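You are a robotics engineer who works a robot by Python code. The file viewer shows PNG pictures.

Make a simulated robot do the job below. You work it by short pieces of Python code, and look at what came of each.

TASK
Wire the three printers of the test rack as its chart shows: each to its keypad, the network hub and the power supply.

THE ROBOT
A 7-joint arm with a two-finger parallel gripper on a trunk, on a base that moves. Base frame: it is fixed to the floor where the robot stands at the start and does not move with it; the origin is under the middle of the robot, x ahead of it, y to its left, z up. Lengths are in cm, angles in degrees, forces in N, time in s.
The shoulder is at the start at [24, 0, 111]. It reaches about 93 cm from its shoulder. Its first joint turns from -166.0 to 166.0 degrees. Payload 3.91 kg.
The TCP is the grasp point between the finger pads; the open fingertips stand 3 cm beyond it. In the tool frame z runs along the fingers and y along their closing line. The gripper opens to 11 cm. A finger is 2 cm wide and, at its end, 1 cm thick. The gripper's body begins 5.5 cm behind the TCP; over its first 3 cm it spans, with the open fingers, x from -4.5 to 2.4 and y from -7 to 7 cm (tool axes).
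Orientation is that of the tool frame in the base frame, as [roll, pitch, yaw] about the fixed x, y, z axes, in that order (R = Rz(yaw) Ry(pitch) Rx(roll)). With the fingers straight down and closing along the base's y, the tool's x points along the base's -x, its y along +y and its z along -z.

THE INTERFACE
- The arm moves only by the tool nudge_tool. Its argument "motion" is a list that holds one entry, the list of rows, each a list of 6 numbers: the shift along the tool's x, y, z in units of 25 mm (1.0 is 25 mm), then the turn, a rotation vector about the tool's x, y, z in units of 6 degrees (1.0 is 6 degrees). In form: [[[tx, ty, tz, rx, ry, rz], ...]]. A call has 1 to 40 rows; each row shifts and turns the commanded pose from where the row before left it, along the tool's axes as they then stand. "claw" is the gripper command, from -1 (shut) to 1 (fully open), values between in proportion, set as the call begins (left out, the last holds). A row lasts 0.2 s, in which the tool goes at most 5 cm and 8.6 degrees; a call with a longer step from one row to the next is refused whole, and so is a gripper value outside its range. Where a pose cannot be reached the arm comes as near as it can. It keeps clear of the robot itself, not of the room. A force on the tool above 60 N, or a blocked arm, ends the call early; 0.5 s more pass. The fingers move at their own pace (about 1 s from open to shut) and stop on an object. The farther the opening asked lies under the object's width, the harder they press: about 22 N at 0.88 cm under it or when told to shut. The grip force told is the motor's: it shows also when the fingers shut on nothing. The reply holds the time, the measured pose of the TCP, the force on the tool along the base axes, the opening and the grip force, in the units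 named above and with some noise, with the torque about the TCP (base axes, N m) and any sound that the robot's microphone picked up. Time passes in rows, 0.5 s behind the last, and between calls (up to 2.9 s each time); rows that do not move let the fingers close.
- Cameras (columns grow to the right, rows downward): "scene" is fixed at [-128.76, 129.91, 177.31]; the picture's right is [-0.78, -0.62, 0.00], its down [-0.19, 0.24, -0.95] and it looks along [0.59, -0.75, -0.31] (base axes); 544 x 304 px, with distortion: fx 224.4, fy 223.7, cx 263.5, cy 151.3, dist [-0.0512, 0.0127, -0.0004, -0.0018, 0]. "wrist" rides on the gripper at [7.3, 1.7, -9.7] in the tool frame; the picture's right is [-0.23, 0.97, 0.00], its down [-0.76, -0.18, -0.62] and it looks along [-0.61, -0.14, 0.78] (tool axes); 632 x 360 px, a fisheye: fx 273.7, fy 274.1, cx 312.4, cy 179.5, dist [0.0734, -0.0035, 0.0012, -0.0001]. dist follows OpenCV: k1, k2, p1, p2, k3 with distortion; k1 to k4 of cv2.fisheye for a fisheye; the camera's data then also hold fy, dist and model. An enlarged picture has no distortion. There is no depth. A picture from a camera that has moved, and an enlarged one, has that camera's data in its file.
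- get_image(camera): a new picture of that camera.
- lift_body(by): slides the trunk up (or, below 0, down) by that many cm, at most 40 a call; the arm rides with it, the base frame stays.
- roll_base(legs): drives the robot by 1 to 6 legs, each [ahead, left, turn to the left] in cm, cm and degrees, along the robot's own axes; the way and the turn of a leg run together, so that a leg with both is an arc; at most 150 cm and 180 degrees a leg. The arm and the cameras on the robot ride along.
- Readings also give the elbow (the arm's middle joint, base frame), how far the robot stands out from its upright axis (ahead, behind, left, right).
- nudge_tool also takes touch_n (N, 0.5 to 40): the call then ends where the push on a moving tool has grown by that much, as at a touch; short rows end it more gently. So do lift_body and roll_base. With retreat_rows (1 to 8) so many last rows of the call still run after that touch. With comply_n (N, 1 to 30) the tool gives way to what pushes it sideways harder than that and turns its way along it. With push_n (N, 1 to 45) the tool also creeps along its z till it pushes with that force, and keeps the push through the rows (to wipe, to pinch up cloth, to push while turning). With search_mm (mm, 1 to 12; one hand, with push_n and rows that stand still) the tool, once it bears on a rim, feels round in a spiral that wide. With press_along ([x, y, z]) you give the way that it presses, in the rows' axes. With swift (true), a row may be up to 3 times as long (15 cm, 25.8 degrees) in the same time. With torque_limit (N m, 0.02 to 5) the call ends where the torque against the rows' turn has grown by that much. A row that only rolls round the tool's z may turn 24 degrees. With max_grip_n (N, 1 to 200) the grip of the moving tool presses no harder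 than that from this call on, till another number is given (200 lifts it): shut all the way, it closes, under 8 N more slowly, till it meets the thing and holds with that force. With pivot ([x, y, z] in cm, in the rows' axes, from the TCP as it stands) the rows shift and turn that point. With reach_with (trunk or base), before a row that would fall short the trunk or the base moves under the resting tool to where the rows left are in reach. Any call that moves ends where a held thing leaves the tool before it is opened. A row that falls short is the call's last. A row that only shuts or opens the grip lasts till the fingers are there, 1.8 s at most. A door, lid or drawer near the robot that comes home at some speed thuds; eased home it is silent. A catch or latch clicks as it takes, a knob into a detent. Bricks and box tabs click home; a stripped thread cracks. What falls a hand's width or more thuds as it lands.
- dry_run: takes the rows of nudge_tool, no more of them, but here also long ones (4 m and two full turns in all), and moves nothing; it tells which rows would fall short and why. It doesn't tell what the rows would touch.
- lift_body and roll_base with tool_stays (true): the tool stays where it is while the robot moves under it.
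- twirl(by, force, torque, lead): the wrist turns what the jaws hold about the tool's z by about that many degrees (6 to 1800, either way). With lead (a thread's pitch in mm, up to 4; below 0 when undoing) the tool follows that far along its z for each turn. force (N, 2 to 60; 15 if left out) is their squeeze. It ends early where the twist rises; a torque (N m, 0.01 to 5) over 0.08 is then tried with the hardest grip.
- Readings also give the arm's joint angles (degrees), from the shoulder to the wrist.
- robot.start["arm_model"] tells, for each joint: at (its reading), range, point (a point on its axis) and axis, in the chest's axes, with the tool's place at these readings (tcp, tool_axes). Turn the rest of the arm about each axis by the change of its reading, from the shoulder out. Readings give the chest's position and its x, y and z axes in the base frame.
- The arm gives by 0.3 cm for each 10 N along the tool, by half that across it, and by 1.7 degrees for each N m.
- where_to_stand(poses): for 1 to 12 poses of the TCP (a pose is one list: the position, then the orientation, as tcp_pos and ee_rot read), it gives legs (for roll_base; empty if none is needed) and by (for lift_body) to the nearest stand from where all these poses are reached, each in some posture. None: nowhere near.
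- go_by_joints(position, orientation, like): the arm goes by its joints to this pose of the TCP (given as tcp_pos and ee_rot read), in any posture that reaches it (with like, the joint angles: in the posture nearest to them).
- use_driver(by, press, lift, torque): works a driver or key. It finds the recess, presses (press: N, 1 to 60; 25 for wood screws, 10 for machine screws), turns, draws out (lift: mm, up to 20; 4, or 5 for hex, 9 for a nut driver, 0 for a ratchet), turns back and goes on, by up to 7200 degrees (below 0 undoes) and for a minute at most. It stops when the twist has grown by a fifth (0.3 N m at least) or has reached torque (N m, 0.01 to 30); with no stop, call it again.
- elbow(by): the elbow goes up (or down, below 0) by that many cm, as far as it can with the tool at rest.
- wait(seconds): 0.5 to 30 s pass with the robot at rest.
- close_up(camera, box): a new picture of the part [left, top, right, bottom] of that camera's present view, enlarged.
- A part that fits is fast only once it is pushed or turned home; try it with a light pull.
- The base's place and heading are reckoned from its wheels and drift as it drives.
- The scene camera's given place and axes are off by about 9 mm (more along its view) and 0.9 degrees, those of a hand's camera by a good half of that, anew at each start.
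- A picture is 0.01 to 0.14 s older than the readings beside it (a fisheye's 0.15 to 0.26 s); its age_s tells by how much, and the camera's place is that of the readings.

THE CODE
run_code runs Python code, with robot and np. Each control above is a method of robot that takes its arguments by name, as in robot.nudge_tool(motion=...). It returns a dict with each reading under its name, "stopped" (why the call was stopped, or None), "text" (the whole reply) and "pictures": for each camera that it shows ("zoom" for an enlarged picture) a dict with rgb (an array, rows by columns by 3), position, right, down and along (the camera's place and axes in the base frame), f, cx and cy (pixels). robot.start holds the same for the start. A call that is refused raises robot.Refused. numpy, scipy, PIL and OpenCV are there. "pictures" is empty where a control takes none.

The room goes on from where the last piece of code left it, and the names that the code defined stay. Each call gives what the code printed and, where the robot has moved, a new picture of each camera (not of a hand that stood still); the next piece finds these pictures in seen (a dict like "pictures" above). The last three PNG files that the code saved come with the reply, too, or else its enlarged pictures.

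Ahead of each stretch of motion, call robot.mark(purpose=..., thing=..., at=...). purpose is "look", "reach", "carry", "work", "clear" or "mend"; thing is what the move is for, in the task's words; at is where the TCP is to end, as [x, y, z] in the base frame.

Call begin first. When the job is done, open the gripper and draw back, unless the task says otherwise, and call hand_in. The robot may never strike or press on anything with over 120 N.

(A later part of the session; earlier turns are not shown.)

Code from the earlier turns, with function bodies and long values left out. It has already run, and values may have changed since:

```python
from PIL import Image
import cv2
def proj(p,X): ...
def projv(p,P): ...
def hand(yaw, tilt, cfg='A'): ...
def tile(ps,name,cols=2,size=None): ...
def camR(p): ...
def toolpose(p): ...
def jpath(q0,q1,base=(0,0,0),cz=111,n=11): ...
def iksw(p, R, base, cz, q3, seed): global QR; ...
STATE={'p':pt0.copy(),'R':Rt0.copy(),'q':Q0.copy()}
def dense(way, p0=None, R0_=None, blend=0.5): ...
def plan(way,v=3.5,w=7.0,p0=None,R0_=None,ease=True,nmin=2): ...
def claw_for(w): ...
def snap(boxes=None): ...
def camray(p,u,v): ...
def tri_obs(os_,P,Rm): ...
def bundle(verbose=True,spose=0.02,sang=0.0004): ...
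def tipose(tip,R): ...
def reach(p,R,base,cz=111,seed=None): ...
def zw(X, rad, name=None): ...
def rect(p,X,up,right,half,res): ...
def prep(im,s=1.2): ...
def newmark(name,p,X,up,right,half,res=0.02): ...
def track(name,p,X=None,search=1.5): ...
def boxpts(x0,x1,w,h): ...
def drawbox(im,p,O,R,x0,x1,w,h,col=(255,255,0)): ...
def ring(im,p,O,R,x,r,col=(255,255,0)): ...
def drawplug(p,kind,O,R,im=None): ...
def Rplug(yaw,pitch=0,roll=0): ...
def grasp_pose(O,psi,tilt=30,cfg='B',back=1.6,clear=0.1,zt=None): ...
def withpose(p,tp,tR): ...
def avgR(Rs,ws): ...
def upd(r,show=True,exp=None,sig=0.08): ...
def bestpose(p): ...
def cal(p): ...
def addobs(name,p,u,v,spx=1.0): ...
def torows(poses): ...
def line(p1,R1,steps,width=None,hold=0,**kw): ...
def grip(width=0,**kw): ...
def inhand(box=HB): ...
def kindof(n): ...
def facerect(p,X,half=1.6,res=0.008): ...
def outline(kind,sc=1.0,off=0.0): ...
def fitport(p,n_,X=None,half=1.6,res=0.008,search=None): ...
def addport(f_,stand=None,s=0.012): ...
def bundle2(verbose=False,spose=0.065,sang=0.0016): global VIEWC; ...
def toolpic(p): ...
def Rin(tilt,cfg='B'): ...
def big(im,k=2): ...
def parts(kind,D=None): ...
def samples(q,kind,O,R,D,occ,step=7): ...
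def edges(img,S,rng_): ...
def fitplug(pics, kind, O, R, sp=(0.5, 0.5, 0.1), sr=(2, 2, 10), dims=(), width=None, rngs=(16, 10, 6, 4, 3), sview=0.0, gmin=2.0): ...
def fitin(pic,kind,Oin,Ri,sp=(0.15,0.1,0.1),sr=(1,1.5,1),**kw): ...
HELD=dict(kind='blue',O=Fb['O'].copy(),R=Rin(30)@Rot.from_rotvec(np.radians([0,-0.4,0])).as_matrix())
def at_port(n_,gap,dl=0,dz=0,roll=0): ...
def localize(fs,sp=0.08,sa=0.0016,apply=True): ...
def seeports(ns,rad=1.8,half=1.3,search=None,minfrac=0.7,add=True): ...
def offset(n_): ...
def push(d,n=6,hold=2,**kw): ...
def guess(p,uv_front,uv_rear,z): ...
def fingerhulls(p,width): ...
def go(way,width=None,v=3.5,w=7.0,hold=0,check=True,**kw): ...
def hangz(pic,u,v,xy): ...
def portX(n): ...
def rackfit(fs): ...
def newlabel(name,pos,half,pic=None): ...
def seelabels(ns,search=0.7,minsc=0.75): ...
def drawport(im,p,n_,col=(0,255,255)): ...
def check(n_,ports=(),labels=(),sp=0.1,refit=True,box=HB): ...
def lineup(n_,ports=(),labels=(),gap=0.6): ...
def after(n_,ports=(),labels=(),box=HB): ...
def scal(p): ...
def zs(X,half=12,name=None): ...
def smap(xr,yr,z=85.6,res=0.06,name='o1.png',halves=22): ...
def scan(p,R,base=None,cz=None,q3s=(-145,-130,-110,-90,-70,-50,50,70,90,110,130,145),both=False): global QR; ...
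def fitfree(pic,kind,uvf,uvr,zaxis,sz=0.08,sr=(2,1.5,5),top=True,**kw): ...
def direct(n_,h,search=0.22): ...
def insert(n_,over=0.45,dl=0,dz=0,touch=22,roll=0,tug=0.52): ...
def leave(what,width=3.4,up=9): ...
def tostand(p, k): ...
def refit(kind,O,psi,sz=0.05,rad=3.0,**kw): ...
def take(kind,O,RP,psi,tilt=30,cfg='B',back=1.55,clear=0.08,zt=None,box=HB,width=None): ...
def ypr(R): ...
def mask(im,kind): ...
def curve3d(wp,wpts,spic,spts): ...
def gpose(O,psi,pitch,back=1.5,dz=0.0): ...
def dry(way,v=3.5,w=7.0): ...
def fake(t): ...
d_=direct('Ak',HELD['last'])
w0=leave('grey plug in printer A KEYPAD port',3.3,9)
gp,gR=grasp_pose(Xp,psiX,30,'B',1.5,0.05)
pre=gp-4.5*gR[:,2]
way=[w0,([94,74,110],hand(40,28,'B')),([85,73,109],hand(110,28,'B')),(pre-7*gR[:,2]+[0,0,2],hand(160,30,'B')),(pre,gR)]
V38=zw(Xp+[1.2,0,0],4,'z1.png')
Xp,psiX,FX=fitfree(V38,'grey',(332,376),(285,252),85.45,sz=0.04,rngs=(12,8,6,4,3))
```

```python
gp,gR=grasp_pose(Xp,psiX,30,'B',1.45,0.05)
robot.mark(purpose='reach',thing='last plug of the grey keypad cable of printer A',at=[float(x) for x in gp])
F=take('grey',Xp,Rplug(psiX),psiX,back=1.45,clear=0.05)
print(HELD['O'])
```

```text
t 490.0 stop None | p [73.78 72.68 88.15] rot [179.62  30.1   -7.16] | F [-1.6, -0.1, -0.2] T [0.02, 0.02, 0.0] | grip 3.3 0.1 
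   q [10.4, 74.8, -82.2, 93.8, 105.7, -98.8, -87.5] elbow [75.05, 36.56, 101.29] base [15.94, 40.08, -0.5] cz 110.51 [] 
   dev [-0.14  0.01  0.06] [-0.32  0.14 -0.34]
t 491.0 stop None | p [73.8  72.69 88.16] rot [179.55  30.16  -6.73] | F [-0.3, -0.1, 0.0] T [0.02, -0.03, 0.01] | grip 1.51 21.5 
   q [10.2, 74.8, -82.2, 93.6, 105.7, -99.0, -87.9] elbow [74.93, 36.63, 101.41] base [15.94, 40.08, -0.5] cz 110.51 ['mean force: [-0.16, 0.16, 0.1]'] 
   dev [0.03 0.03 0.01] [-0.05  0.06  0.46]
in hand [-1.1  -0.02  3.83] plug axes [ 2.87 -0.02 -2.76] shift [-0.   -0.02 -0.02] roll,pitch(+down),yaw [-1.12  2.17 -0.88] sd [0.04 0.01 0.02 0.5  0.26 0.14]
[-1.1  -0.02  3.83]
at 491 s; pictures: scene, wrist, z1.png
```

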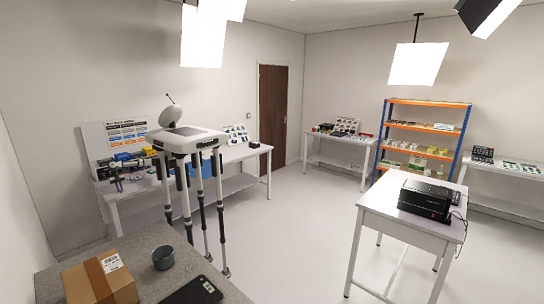

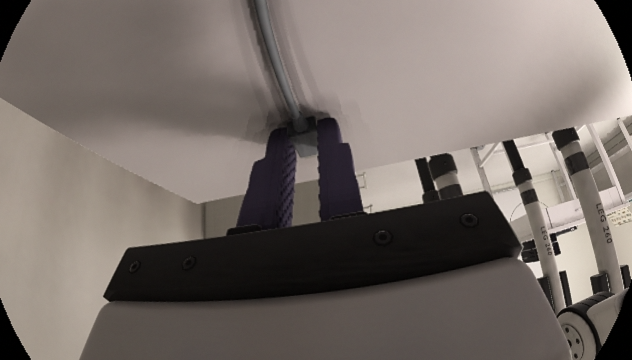

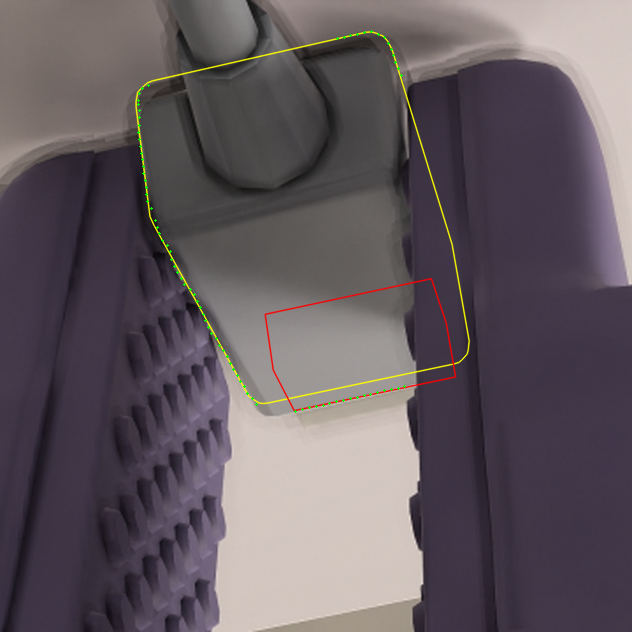

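```python
HELD['O']=np.array([-1.28,0,3.93])
p1,R1=at_port('KA',4.0,0,1.5); print(p1)
robot.mark(purpose='carry',thing='grey keypad cable plug to KEYPAD A',at=[float(x) for x in at_port('KA',0.6)[0]])
way=[(STATE['p']+[5,0,13],hand(160,30,'B')),([87,74,113],hand(100,28,'B')),([94,71,114],hand(35,28,'B')),(p1+[-2,0.5,4],hand(0,30,'B')),(p1,R1)]
r=go(way,v=3.5,w=8,hold=2)
h=inhand(); F=fitin(h,'grey',HELD['O'],HELD['R'],sp=(0.15,0.08,0.1),sr=(1,2,1)); Image.fromarray(F['vis'][0]).save('z1.png')
fs,v2=seelabels(['tAk','tAn','tA24','tBk','tKB','tBn'])
localize(fs,sp=0.15)
zs(np.array([98,64,94.]),22,'z2.png')
```

```text
[101.39  66.01 104.51]
t 497.1 stop None | p [101.31  65.86 104.48] rot [179.71  30.28 174.94] | F [0.0, -0.1, -0.1] T [0.03, -0.02, -0.01] | grip 1.51 22.0 
   q [14.1, 105.2, -89.5, 82.5, 76.0, -83.5, 74.2] elbow [74.75, 34.63, 120.0] base [15.94, 40.09, -0.5] cz 110.38 ['mean force: [0.04, -0.43, -0.16]'] 
   dev [-0.1  -0.19 -0.04] [ 0.23 -0.3  -0.16]
in hand [-1.29  0.01  3.92] plug axes [ 3.08  0.01 -2.75] shift [0.   0.01 0.01] roll,pitch(+down),yaw [-0.41  0.23  0.9 ] sd [0.03 0.01 0.02 0.36 0.2  0.12]
   tAk [-0.01 -0.01] score 0.99
   tAn [-0.02 -0.01] score 1.00
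   tA24 [-0.03 -0.01] score 0.87
   tBk [-0.11 -0.  ] score 0.81
   tKB [-0.05 -0.02] score 0.99
   tBn [-0.11 -0.01] score 0.99
localize: dp [-0.03 -0.01  0.05] dr [-0.02  0.04 -0.03] res [0.  0.2 0.2 0.8 0.8 0.3]
at 497 s; pictures: scene, wrist, z1.png, z2.png
```

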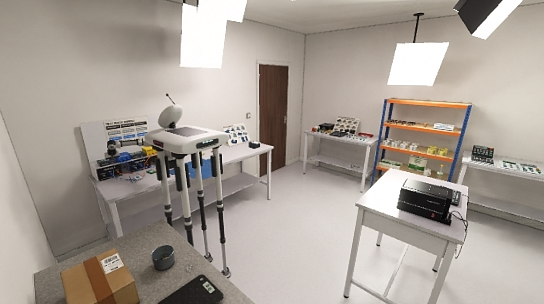

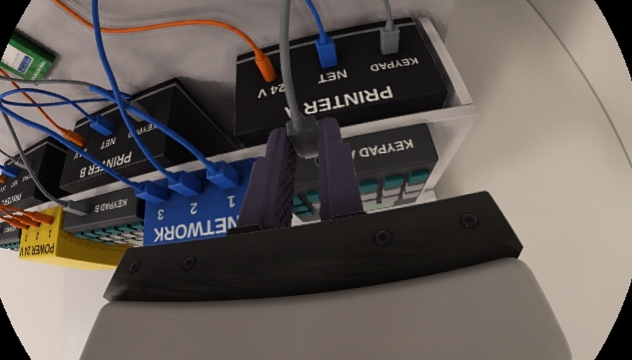

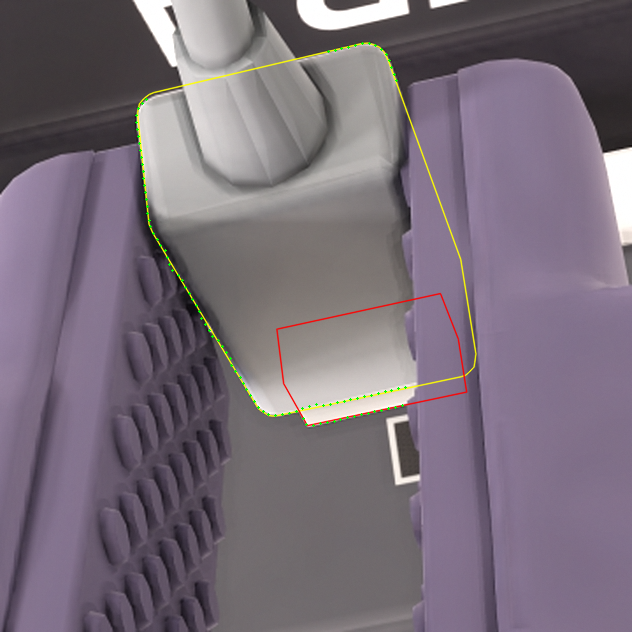

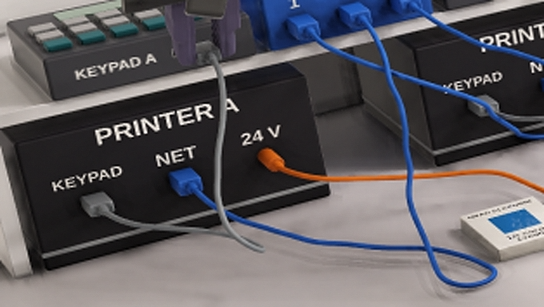

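```python
HELD['O']=F['O']
p1,R1=at_port('KA',0.6); pa,_=at_port('KA',2.0,0,0.2)
r=go([(pa,R1),(p1,R1)],v=2.0,hold=2)
check('KA',[],['tAk','tAn','tKB','tBn']); d_=direct('KA',HELD['last'])
```

```text
t 498.2 stop None | p [104.72  65.65 102.96] rot [-179.9    29.96  175.09] | F [0.1, 0.0, -0.1] T [-0.01, 0.0, 0.0] | grip 1.51 22.5 
   q [11.4, 102.4, -91.1, 74.5, 74.4, -81.1, 69.2] elbow [75.19, 35.98, 118.75] base [15.94, 40.08, -0.5] cz 110.97 ['mean force: [0.62, 0.08, -0.09]'] 
   dev [-0.07 -0.09 -0.04] [-0.08  0.04 -0.21]
   tAk [-0.07 -0.19] score 0.99
   tAn [-0.04 -0.2 ] score 0.99
   tKB [ 0.2  -0.17] score 0.96
   tBn [ 0.17 -0.25] score 0.97
localize: dp [ 0.11 -0.03  0.09] dr [-0.06  0.02  0.03] res [0.3 0.3 0.5 0.6]
in hand [-1.28  0.    3.92] plug axes [ 3.07  0.   -2.75] shift [-0. -0.  0.] roll,pitch(+down),yaw [-0.39  0.27  0.81] sd [0.03 0.01 0.02 0.36 0.2  0.11]
nose - port (in,left,up) [-0.54 -0.12  0.05] angles [-0.15  0.32 -0.18]
direct: port is left -0.000 up 0.000 of the model; points 21, seen 1.00
at 498 s; pictures: scene, wrist, z1.png
```

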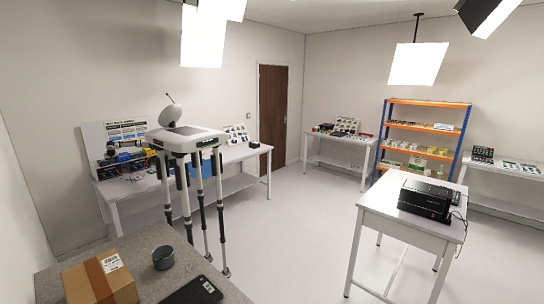

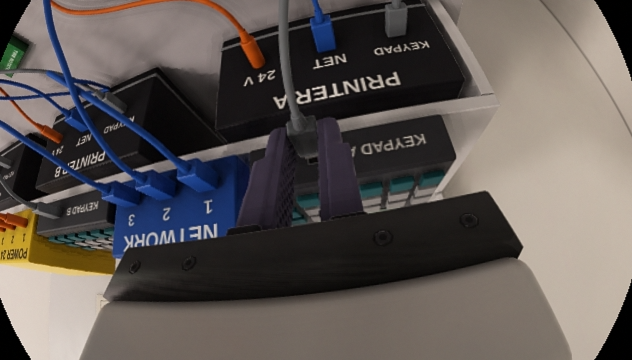

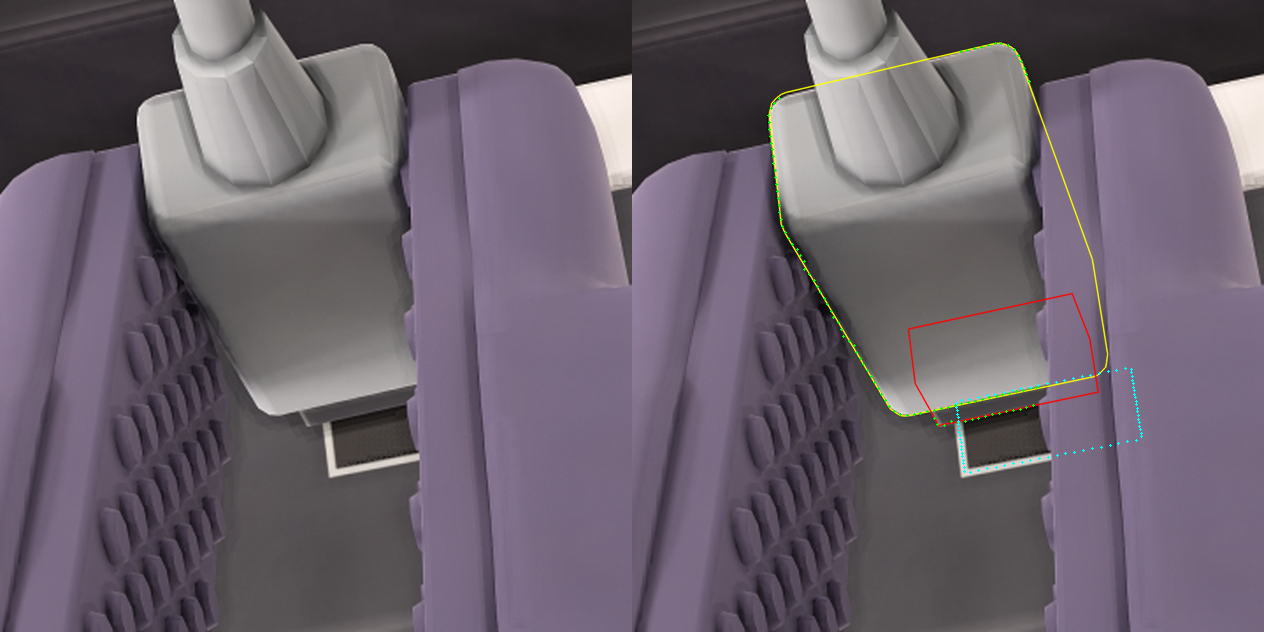

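```python
r=insert('KA',dl=d_[0]-0.015,dz=d_[1],over=0.48,tug=0.52); after('KA',[],['tAk','tAn','tKB','tBn'])
```

```text
nose - port (in,left,up) [-0.54 -0.12  0.05] angles [-0.15  0.32 -0.18]
t 501.4 stop None | p [106.42  65.57 102.98] rot [179.96  29.59 175.37] | F [-12.0, -3.0, -0.5] T [-0.04, 0.3, -0.18] | grip 1.5 21.7 
   q [9.6, 101.5, -90.8, 69.5, 74.4, -80.5, 65.7] elbow [75.18, 37.2, 118.03] base [15.94, 40.08, -0.5] cz 111.0 ['mean force: [-10.74, -2.55, -0.88]', 'heard: snap'] 
   dev None None
nose - port (in,left,up) [ 1.03  0.   -0.05] angles [0.03 0.68 0.14]
t 502.3 stop None | p [106.41  65.59 102.95] rot [179.88  30.23 175.11] | F [1.7, -2.3, 0.3] T [0.01, -0.03, -0.07] | grip 1.5 22.2 
   q [9.9, 102.4, -92.0, 70.5, 74.8, -79.6, 66.9] elbow [75.31, 37.17, 118.3] base [15.95, 40.09, -0.5] cz 110.85 ['mean force: [0.77, -1.43, -0.27]'] 
   dev None None
   tAk [ 0.06 -0.03] score 0.99
   tAn [ 0.05 -0.05] score 1.00
   tKB [ 0.26 -0.06] score 0.94
   tBn [ 0.28 -0.14] score 0.86
localize: dp [0.05 0.04 0.  ] dr [0.01 0.02 0.16] res [0.5 0.5 0.4 0.4]
in hand [-1.23 -0.01  3.88] plug axes [ 3.02 -0.01 -2.73] shift [-0.07 -0.02  0.01] roll,pitch(+down),yaw [-0.62  1.01  0.06] sd [0.04 0.01 0.02 0.35 0.28 0.12]
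body front - port [ 0.04  0.05 -0.03]
at 502 s; pictures: scene, wrist, z1.png
```

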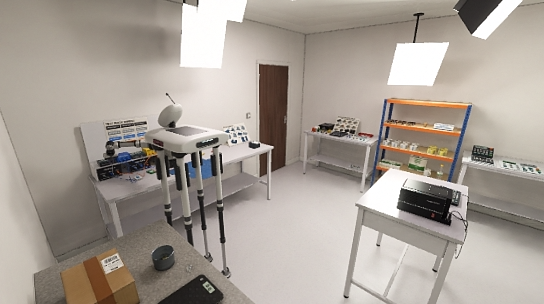

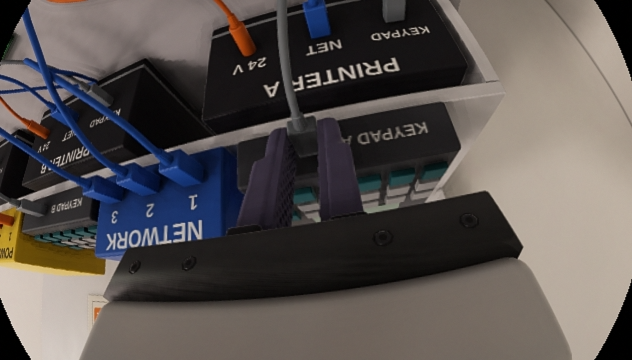

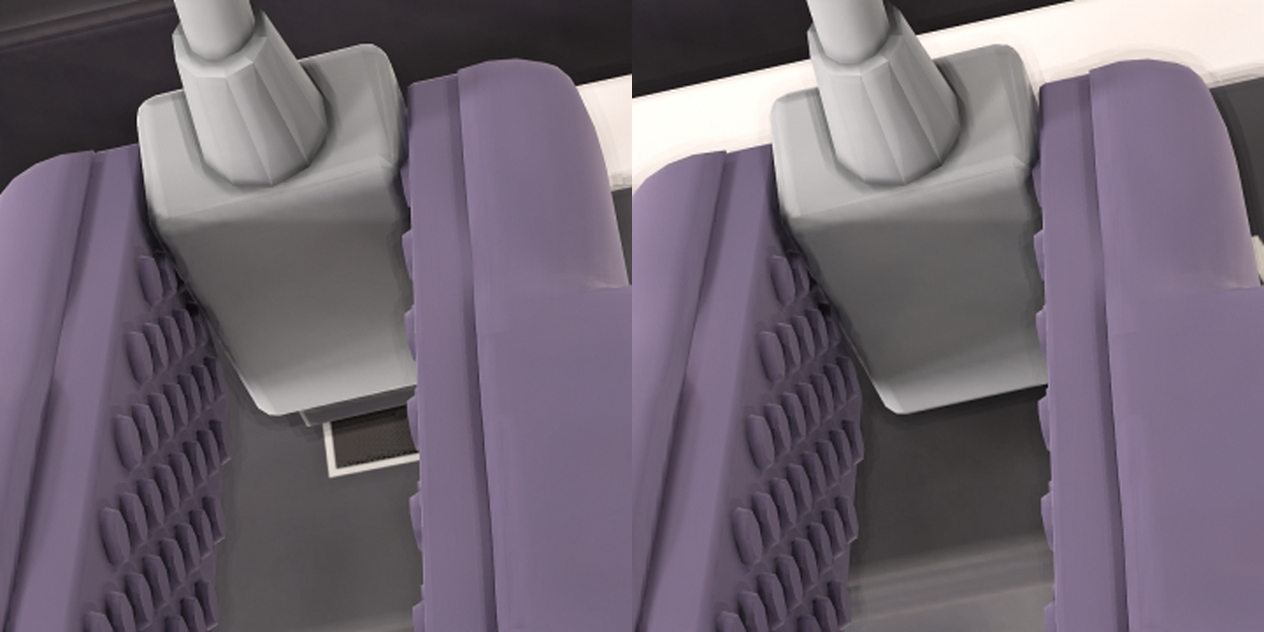

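```python
w0=leave('grey plug in KEYPAD A',3.6,10)
robot.mark(purpose='clear',thing='test rack',at=[85.,46.,121.])
r=go([w0],v=3.5,ease=False) if False else None
way=[w0,([85,46,121],hand(-8,22,'B'))]
rows,poses=plan(way,3.5,7)
print(robot.dry_run(motion=[rows])['text'])
r=robot.nudge_tool(motion=[rows[:5]]); r=robot.nudge_tool(motion=[rows[5:]+[[0.]*6]*2],claw=1.0); upd(r,exp=poses[-1],sig=0.1)
a=zw(np.array([104,66,95.]),13); b=zw(np.array([102,40,95.]),13); c=zw(np.array([100,16,95.]),13); d=zw(np.array([92,40,88.]),30)
ims=[dict(rgb=np.ascontiguousarray(z['rgb'][::-1,::-1])) for z in (a,b,c,d)]
Image.fromarray(np.hstack([ims[0]['rgb'],ims[1]['rgb']])).save('z1.png'); Image.fromarray(np.hstack([ims[2]['rgb'],ims[3]['rgb']])).save('z2.png')
zs(np.array([102,52,94.]),34,'o1.png')
```

```text
t 503.3 stop None | p [106.44  65.69 102.95] rot [179.79  30.32 175.14] | F [0.5, -0.7, 0.3] T [0.0, -0.01, 0.02] | grip 3.61 0.0 
   q [9.9, 102.4, -92.0, 70.6, 74.8, -79.6, 67.0] elbow [75.23, 37.18, 118.38] base [15.94, 40.09, -0.5] cz 110.85 ['mean force: [0.9, -0.95, 0.08]'] 
   dev [-0.09  0.17  0.02] [ 0.07 -0.12 -0.09]
every row is in reach
t 507.2 stop None | p [ 85.02  45.92 121.02] rot [179.95  21.87 172.33] | F [-0.1, 0.2, -0.7] T [-0.02, -0.02, -0.02] | grip 11.0 0.1 
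   q [49.6, 111.7, -58.8, 108.0, 100.3, -104.0, 71.0] elbow [63.03, 16.94, 126.0] base [15.94, 40.09, -0.5] cz 110.97 ['mean force: [0.08, -0.12, -0.2]'] 
   dev [ 0.03 -0.1   0.03] [0.06 0.12 0.34]
at 507 s; pictures: scene, wrist, z1.png, z2.png, o1.png
```

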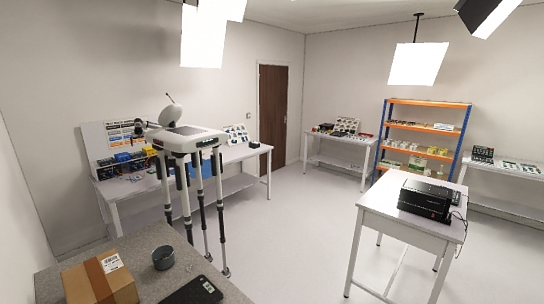

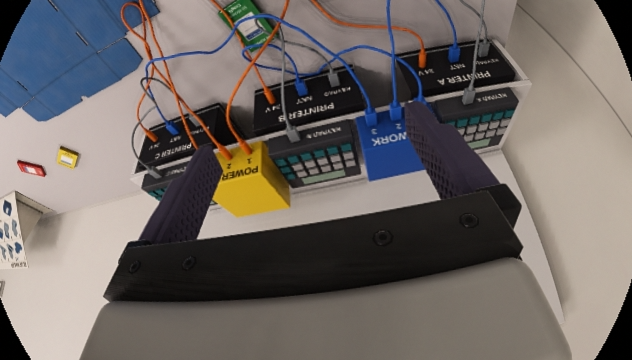

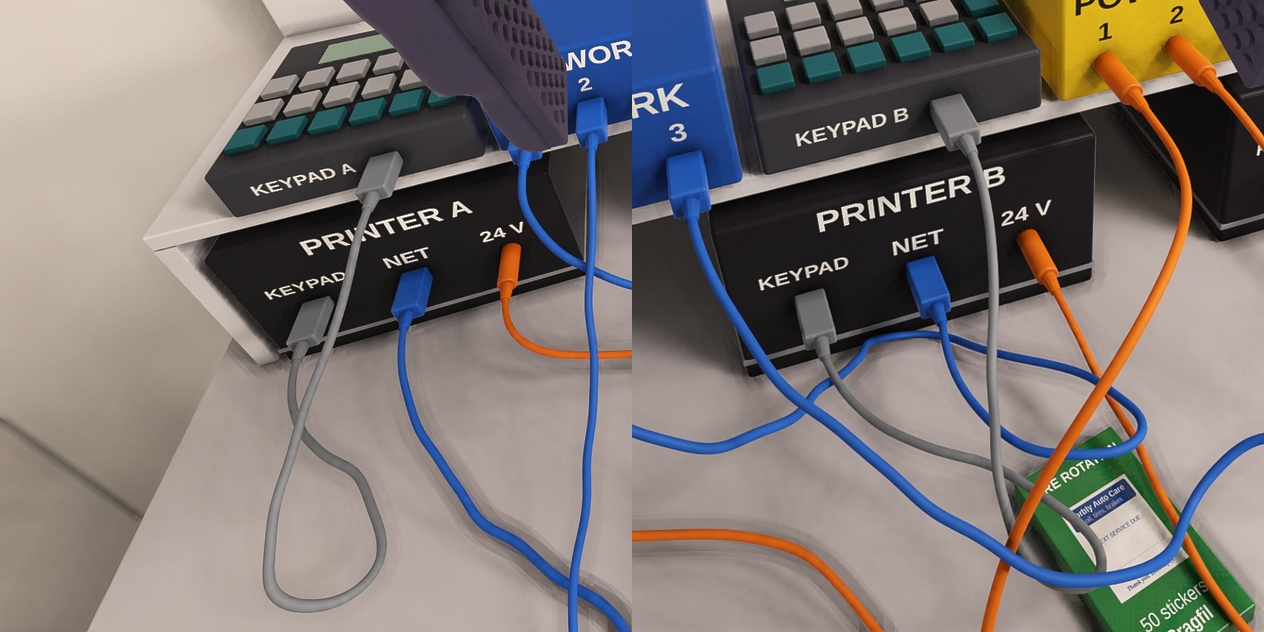

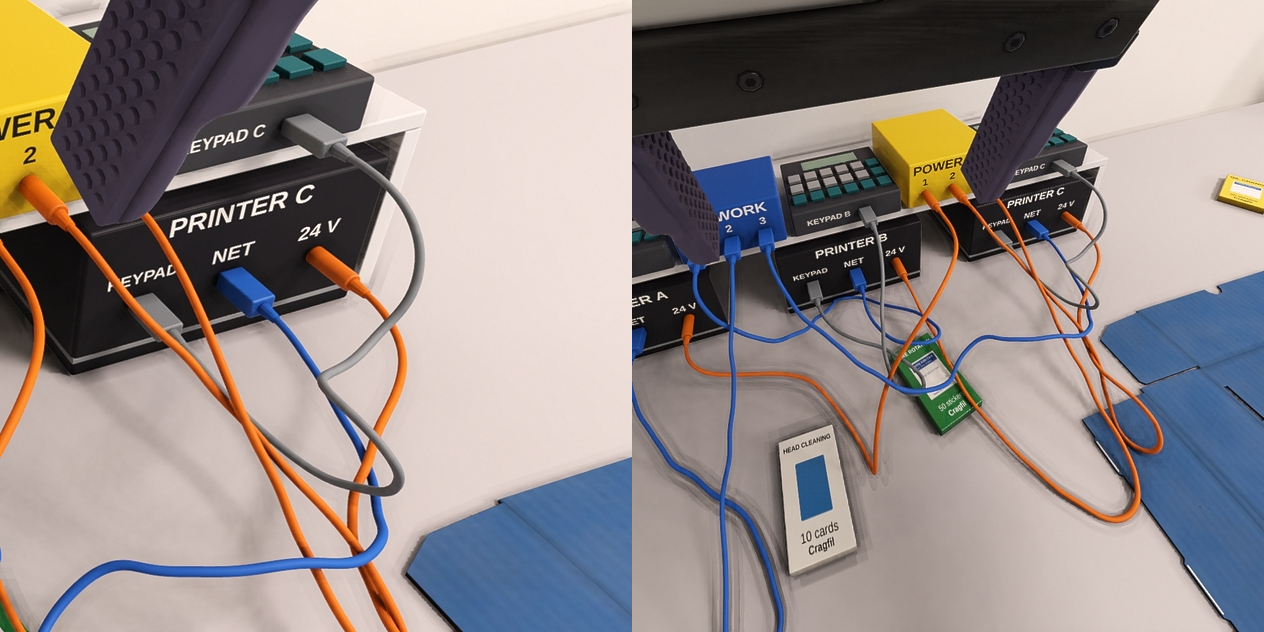

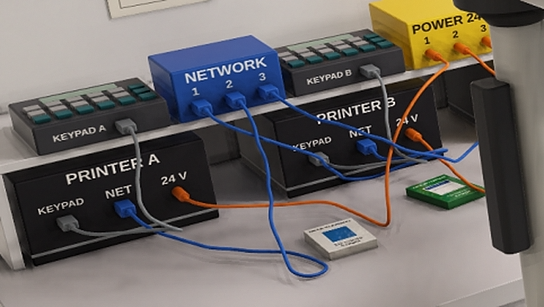

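```python
a=zs(portX('P2')+[-1,0,0],6); b=zs(portX('N2')+[-1,0,0],6)
tile([a,b],'z1.png')
old=[]
for n in ['Z1','Z2','Z3','Z4','Z5','Z6']:
    z=globals()[n]
    try:
        uv=proj(z,np.array([92,43,86.])); H,W_=z['rgb'].shape[:2]
        print(n,np.round(uv),z['f'],(W_,H))
        if 30<uv[0]<W_-30 and 30<uv[1]<H-30: old.append((z['f'],n))
    except Exception as e: print(n,e)
n=max(old)[1]; z0=globals()[n]
def top(z):
    xs=np.arange(104,78,-0.05); ys=np.arange(60,26,-0.05); X,Y=np.meshgrid(xs,ys,indexing='ij')
    uv,_=projv(z,np.c_[X.ravel(),Y.ravel(),np.full(X.size,86.2)])
    return cv2.remap(z['rgb'],uv[:,0].reshape(X.shape).astype(np.float32),uv[:,1].reshape(X.shape).astype(np.float32),cv2.INTER_CUBIC)
c0=proj(robot.get_image(camera='scene')['pictures']['scene'],np.array([92,43,86.]))
z1=robot.close_up(camera='scene',box=[float(c0[0]-30),float(c0[1]-20),float(c0[0]+30),float(c0[1]+20)])['pictures']['zoom']
print(n,z0['position'],z1['position'])
Image.fromarray(np.hstack([top(z0),top(z1)])).save('z2.png')
```

```text
Z1 [566. 228.] 2087.7 (544, 307)
Z2 [186. 299.] 1932.2 (544, 307)
Z3 [392.  58.] 1663.4 (544, 307)
Z4 [ 82. 147.] 1689.2 (544, 307)
Z5 [-138.  252.] 1136.8 (544, 307)
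Z6 [215. 130.] 299.6 (544, 307)
Z4 [-128.76  129.91  177.31] [-128.76  129.91  177.31]
at 507 s; pictures: z1.png, z2.png
```

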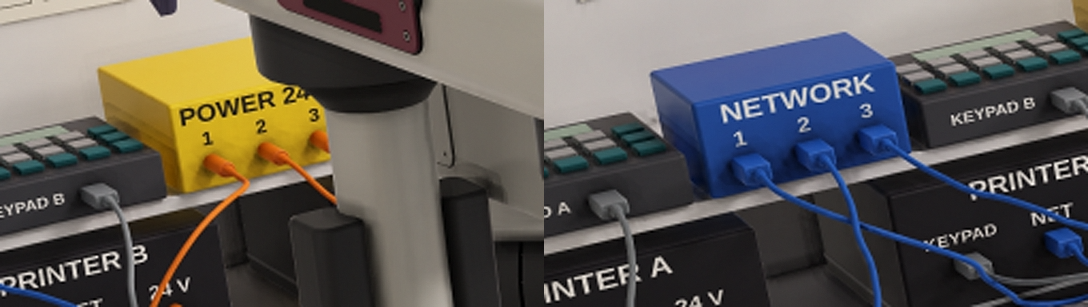

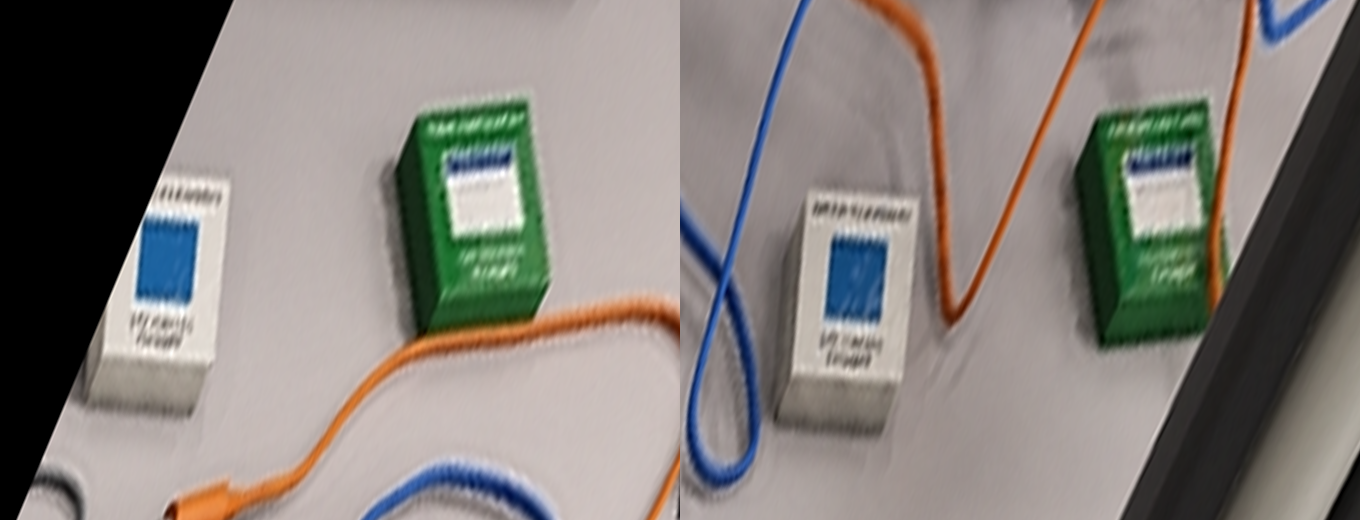

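Request:
hand_in()

```text
Handed in.
```

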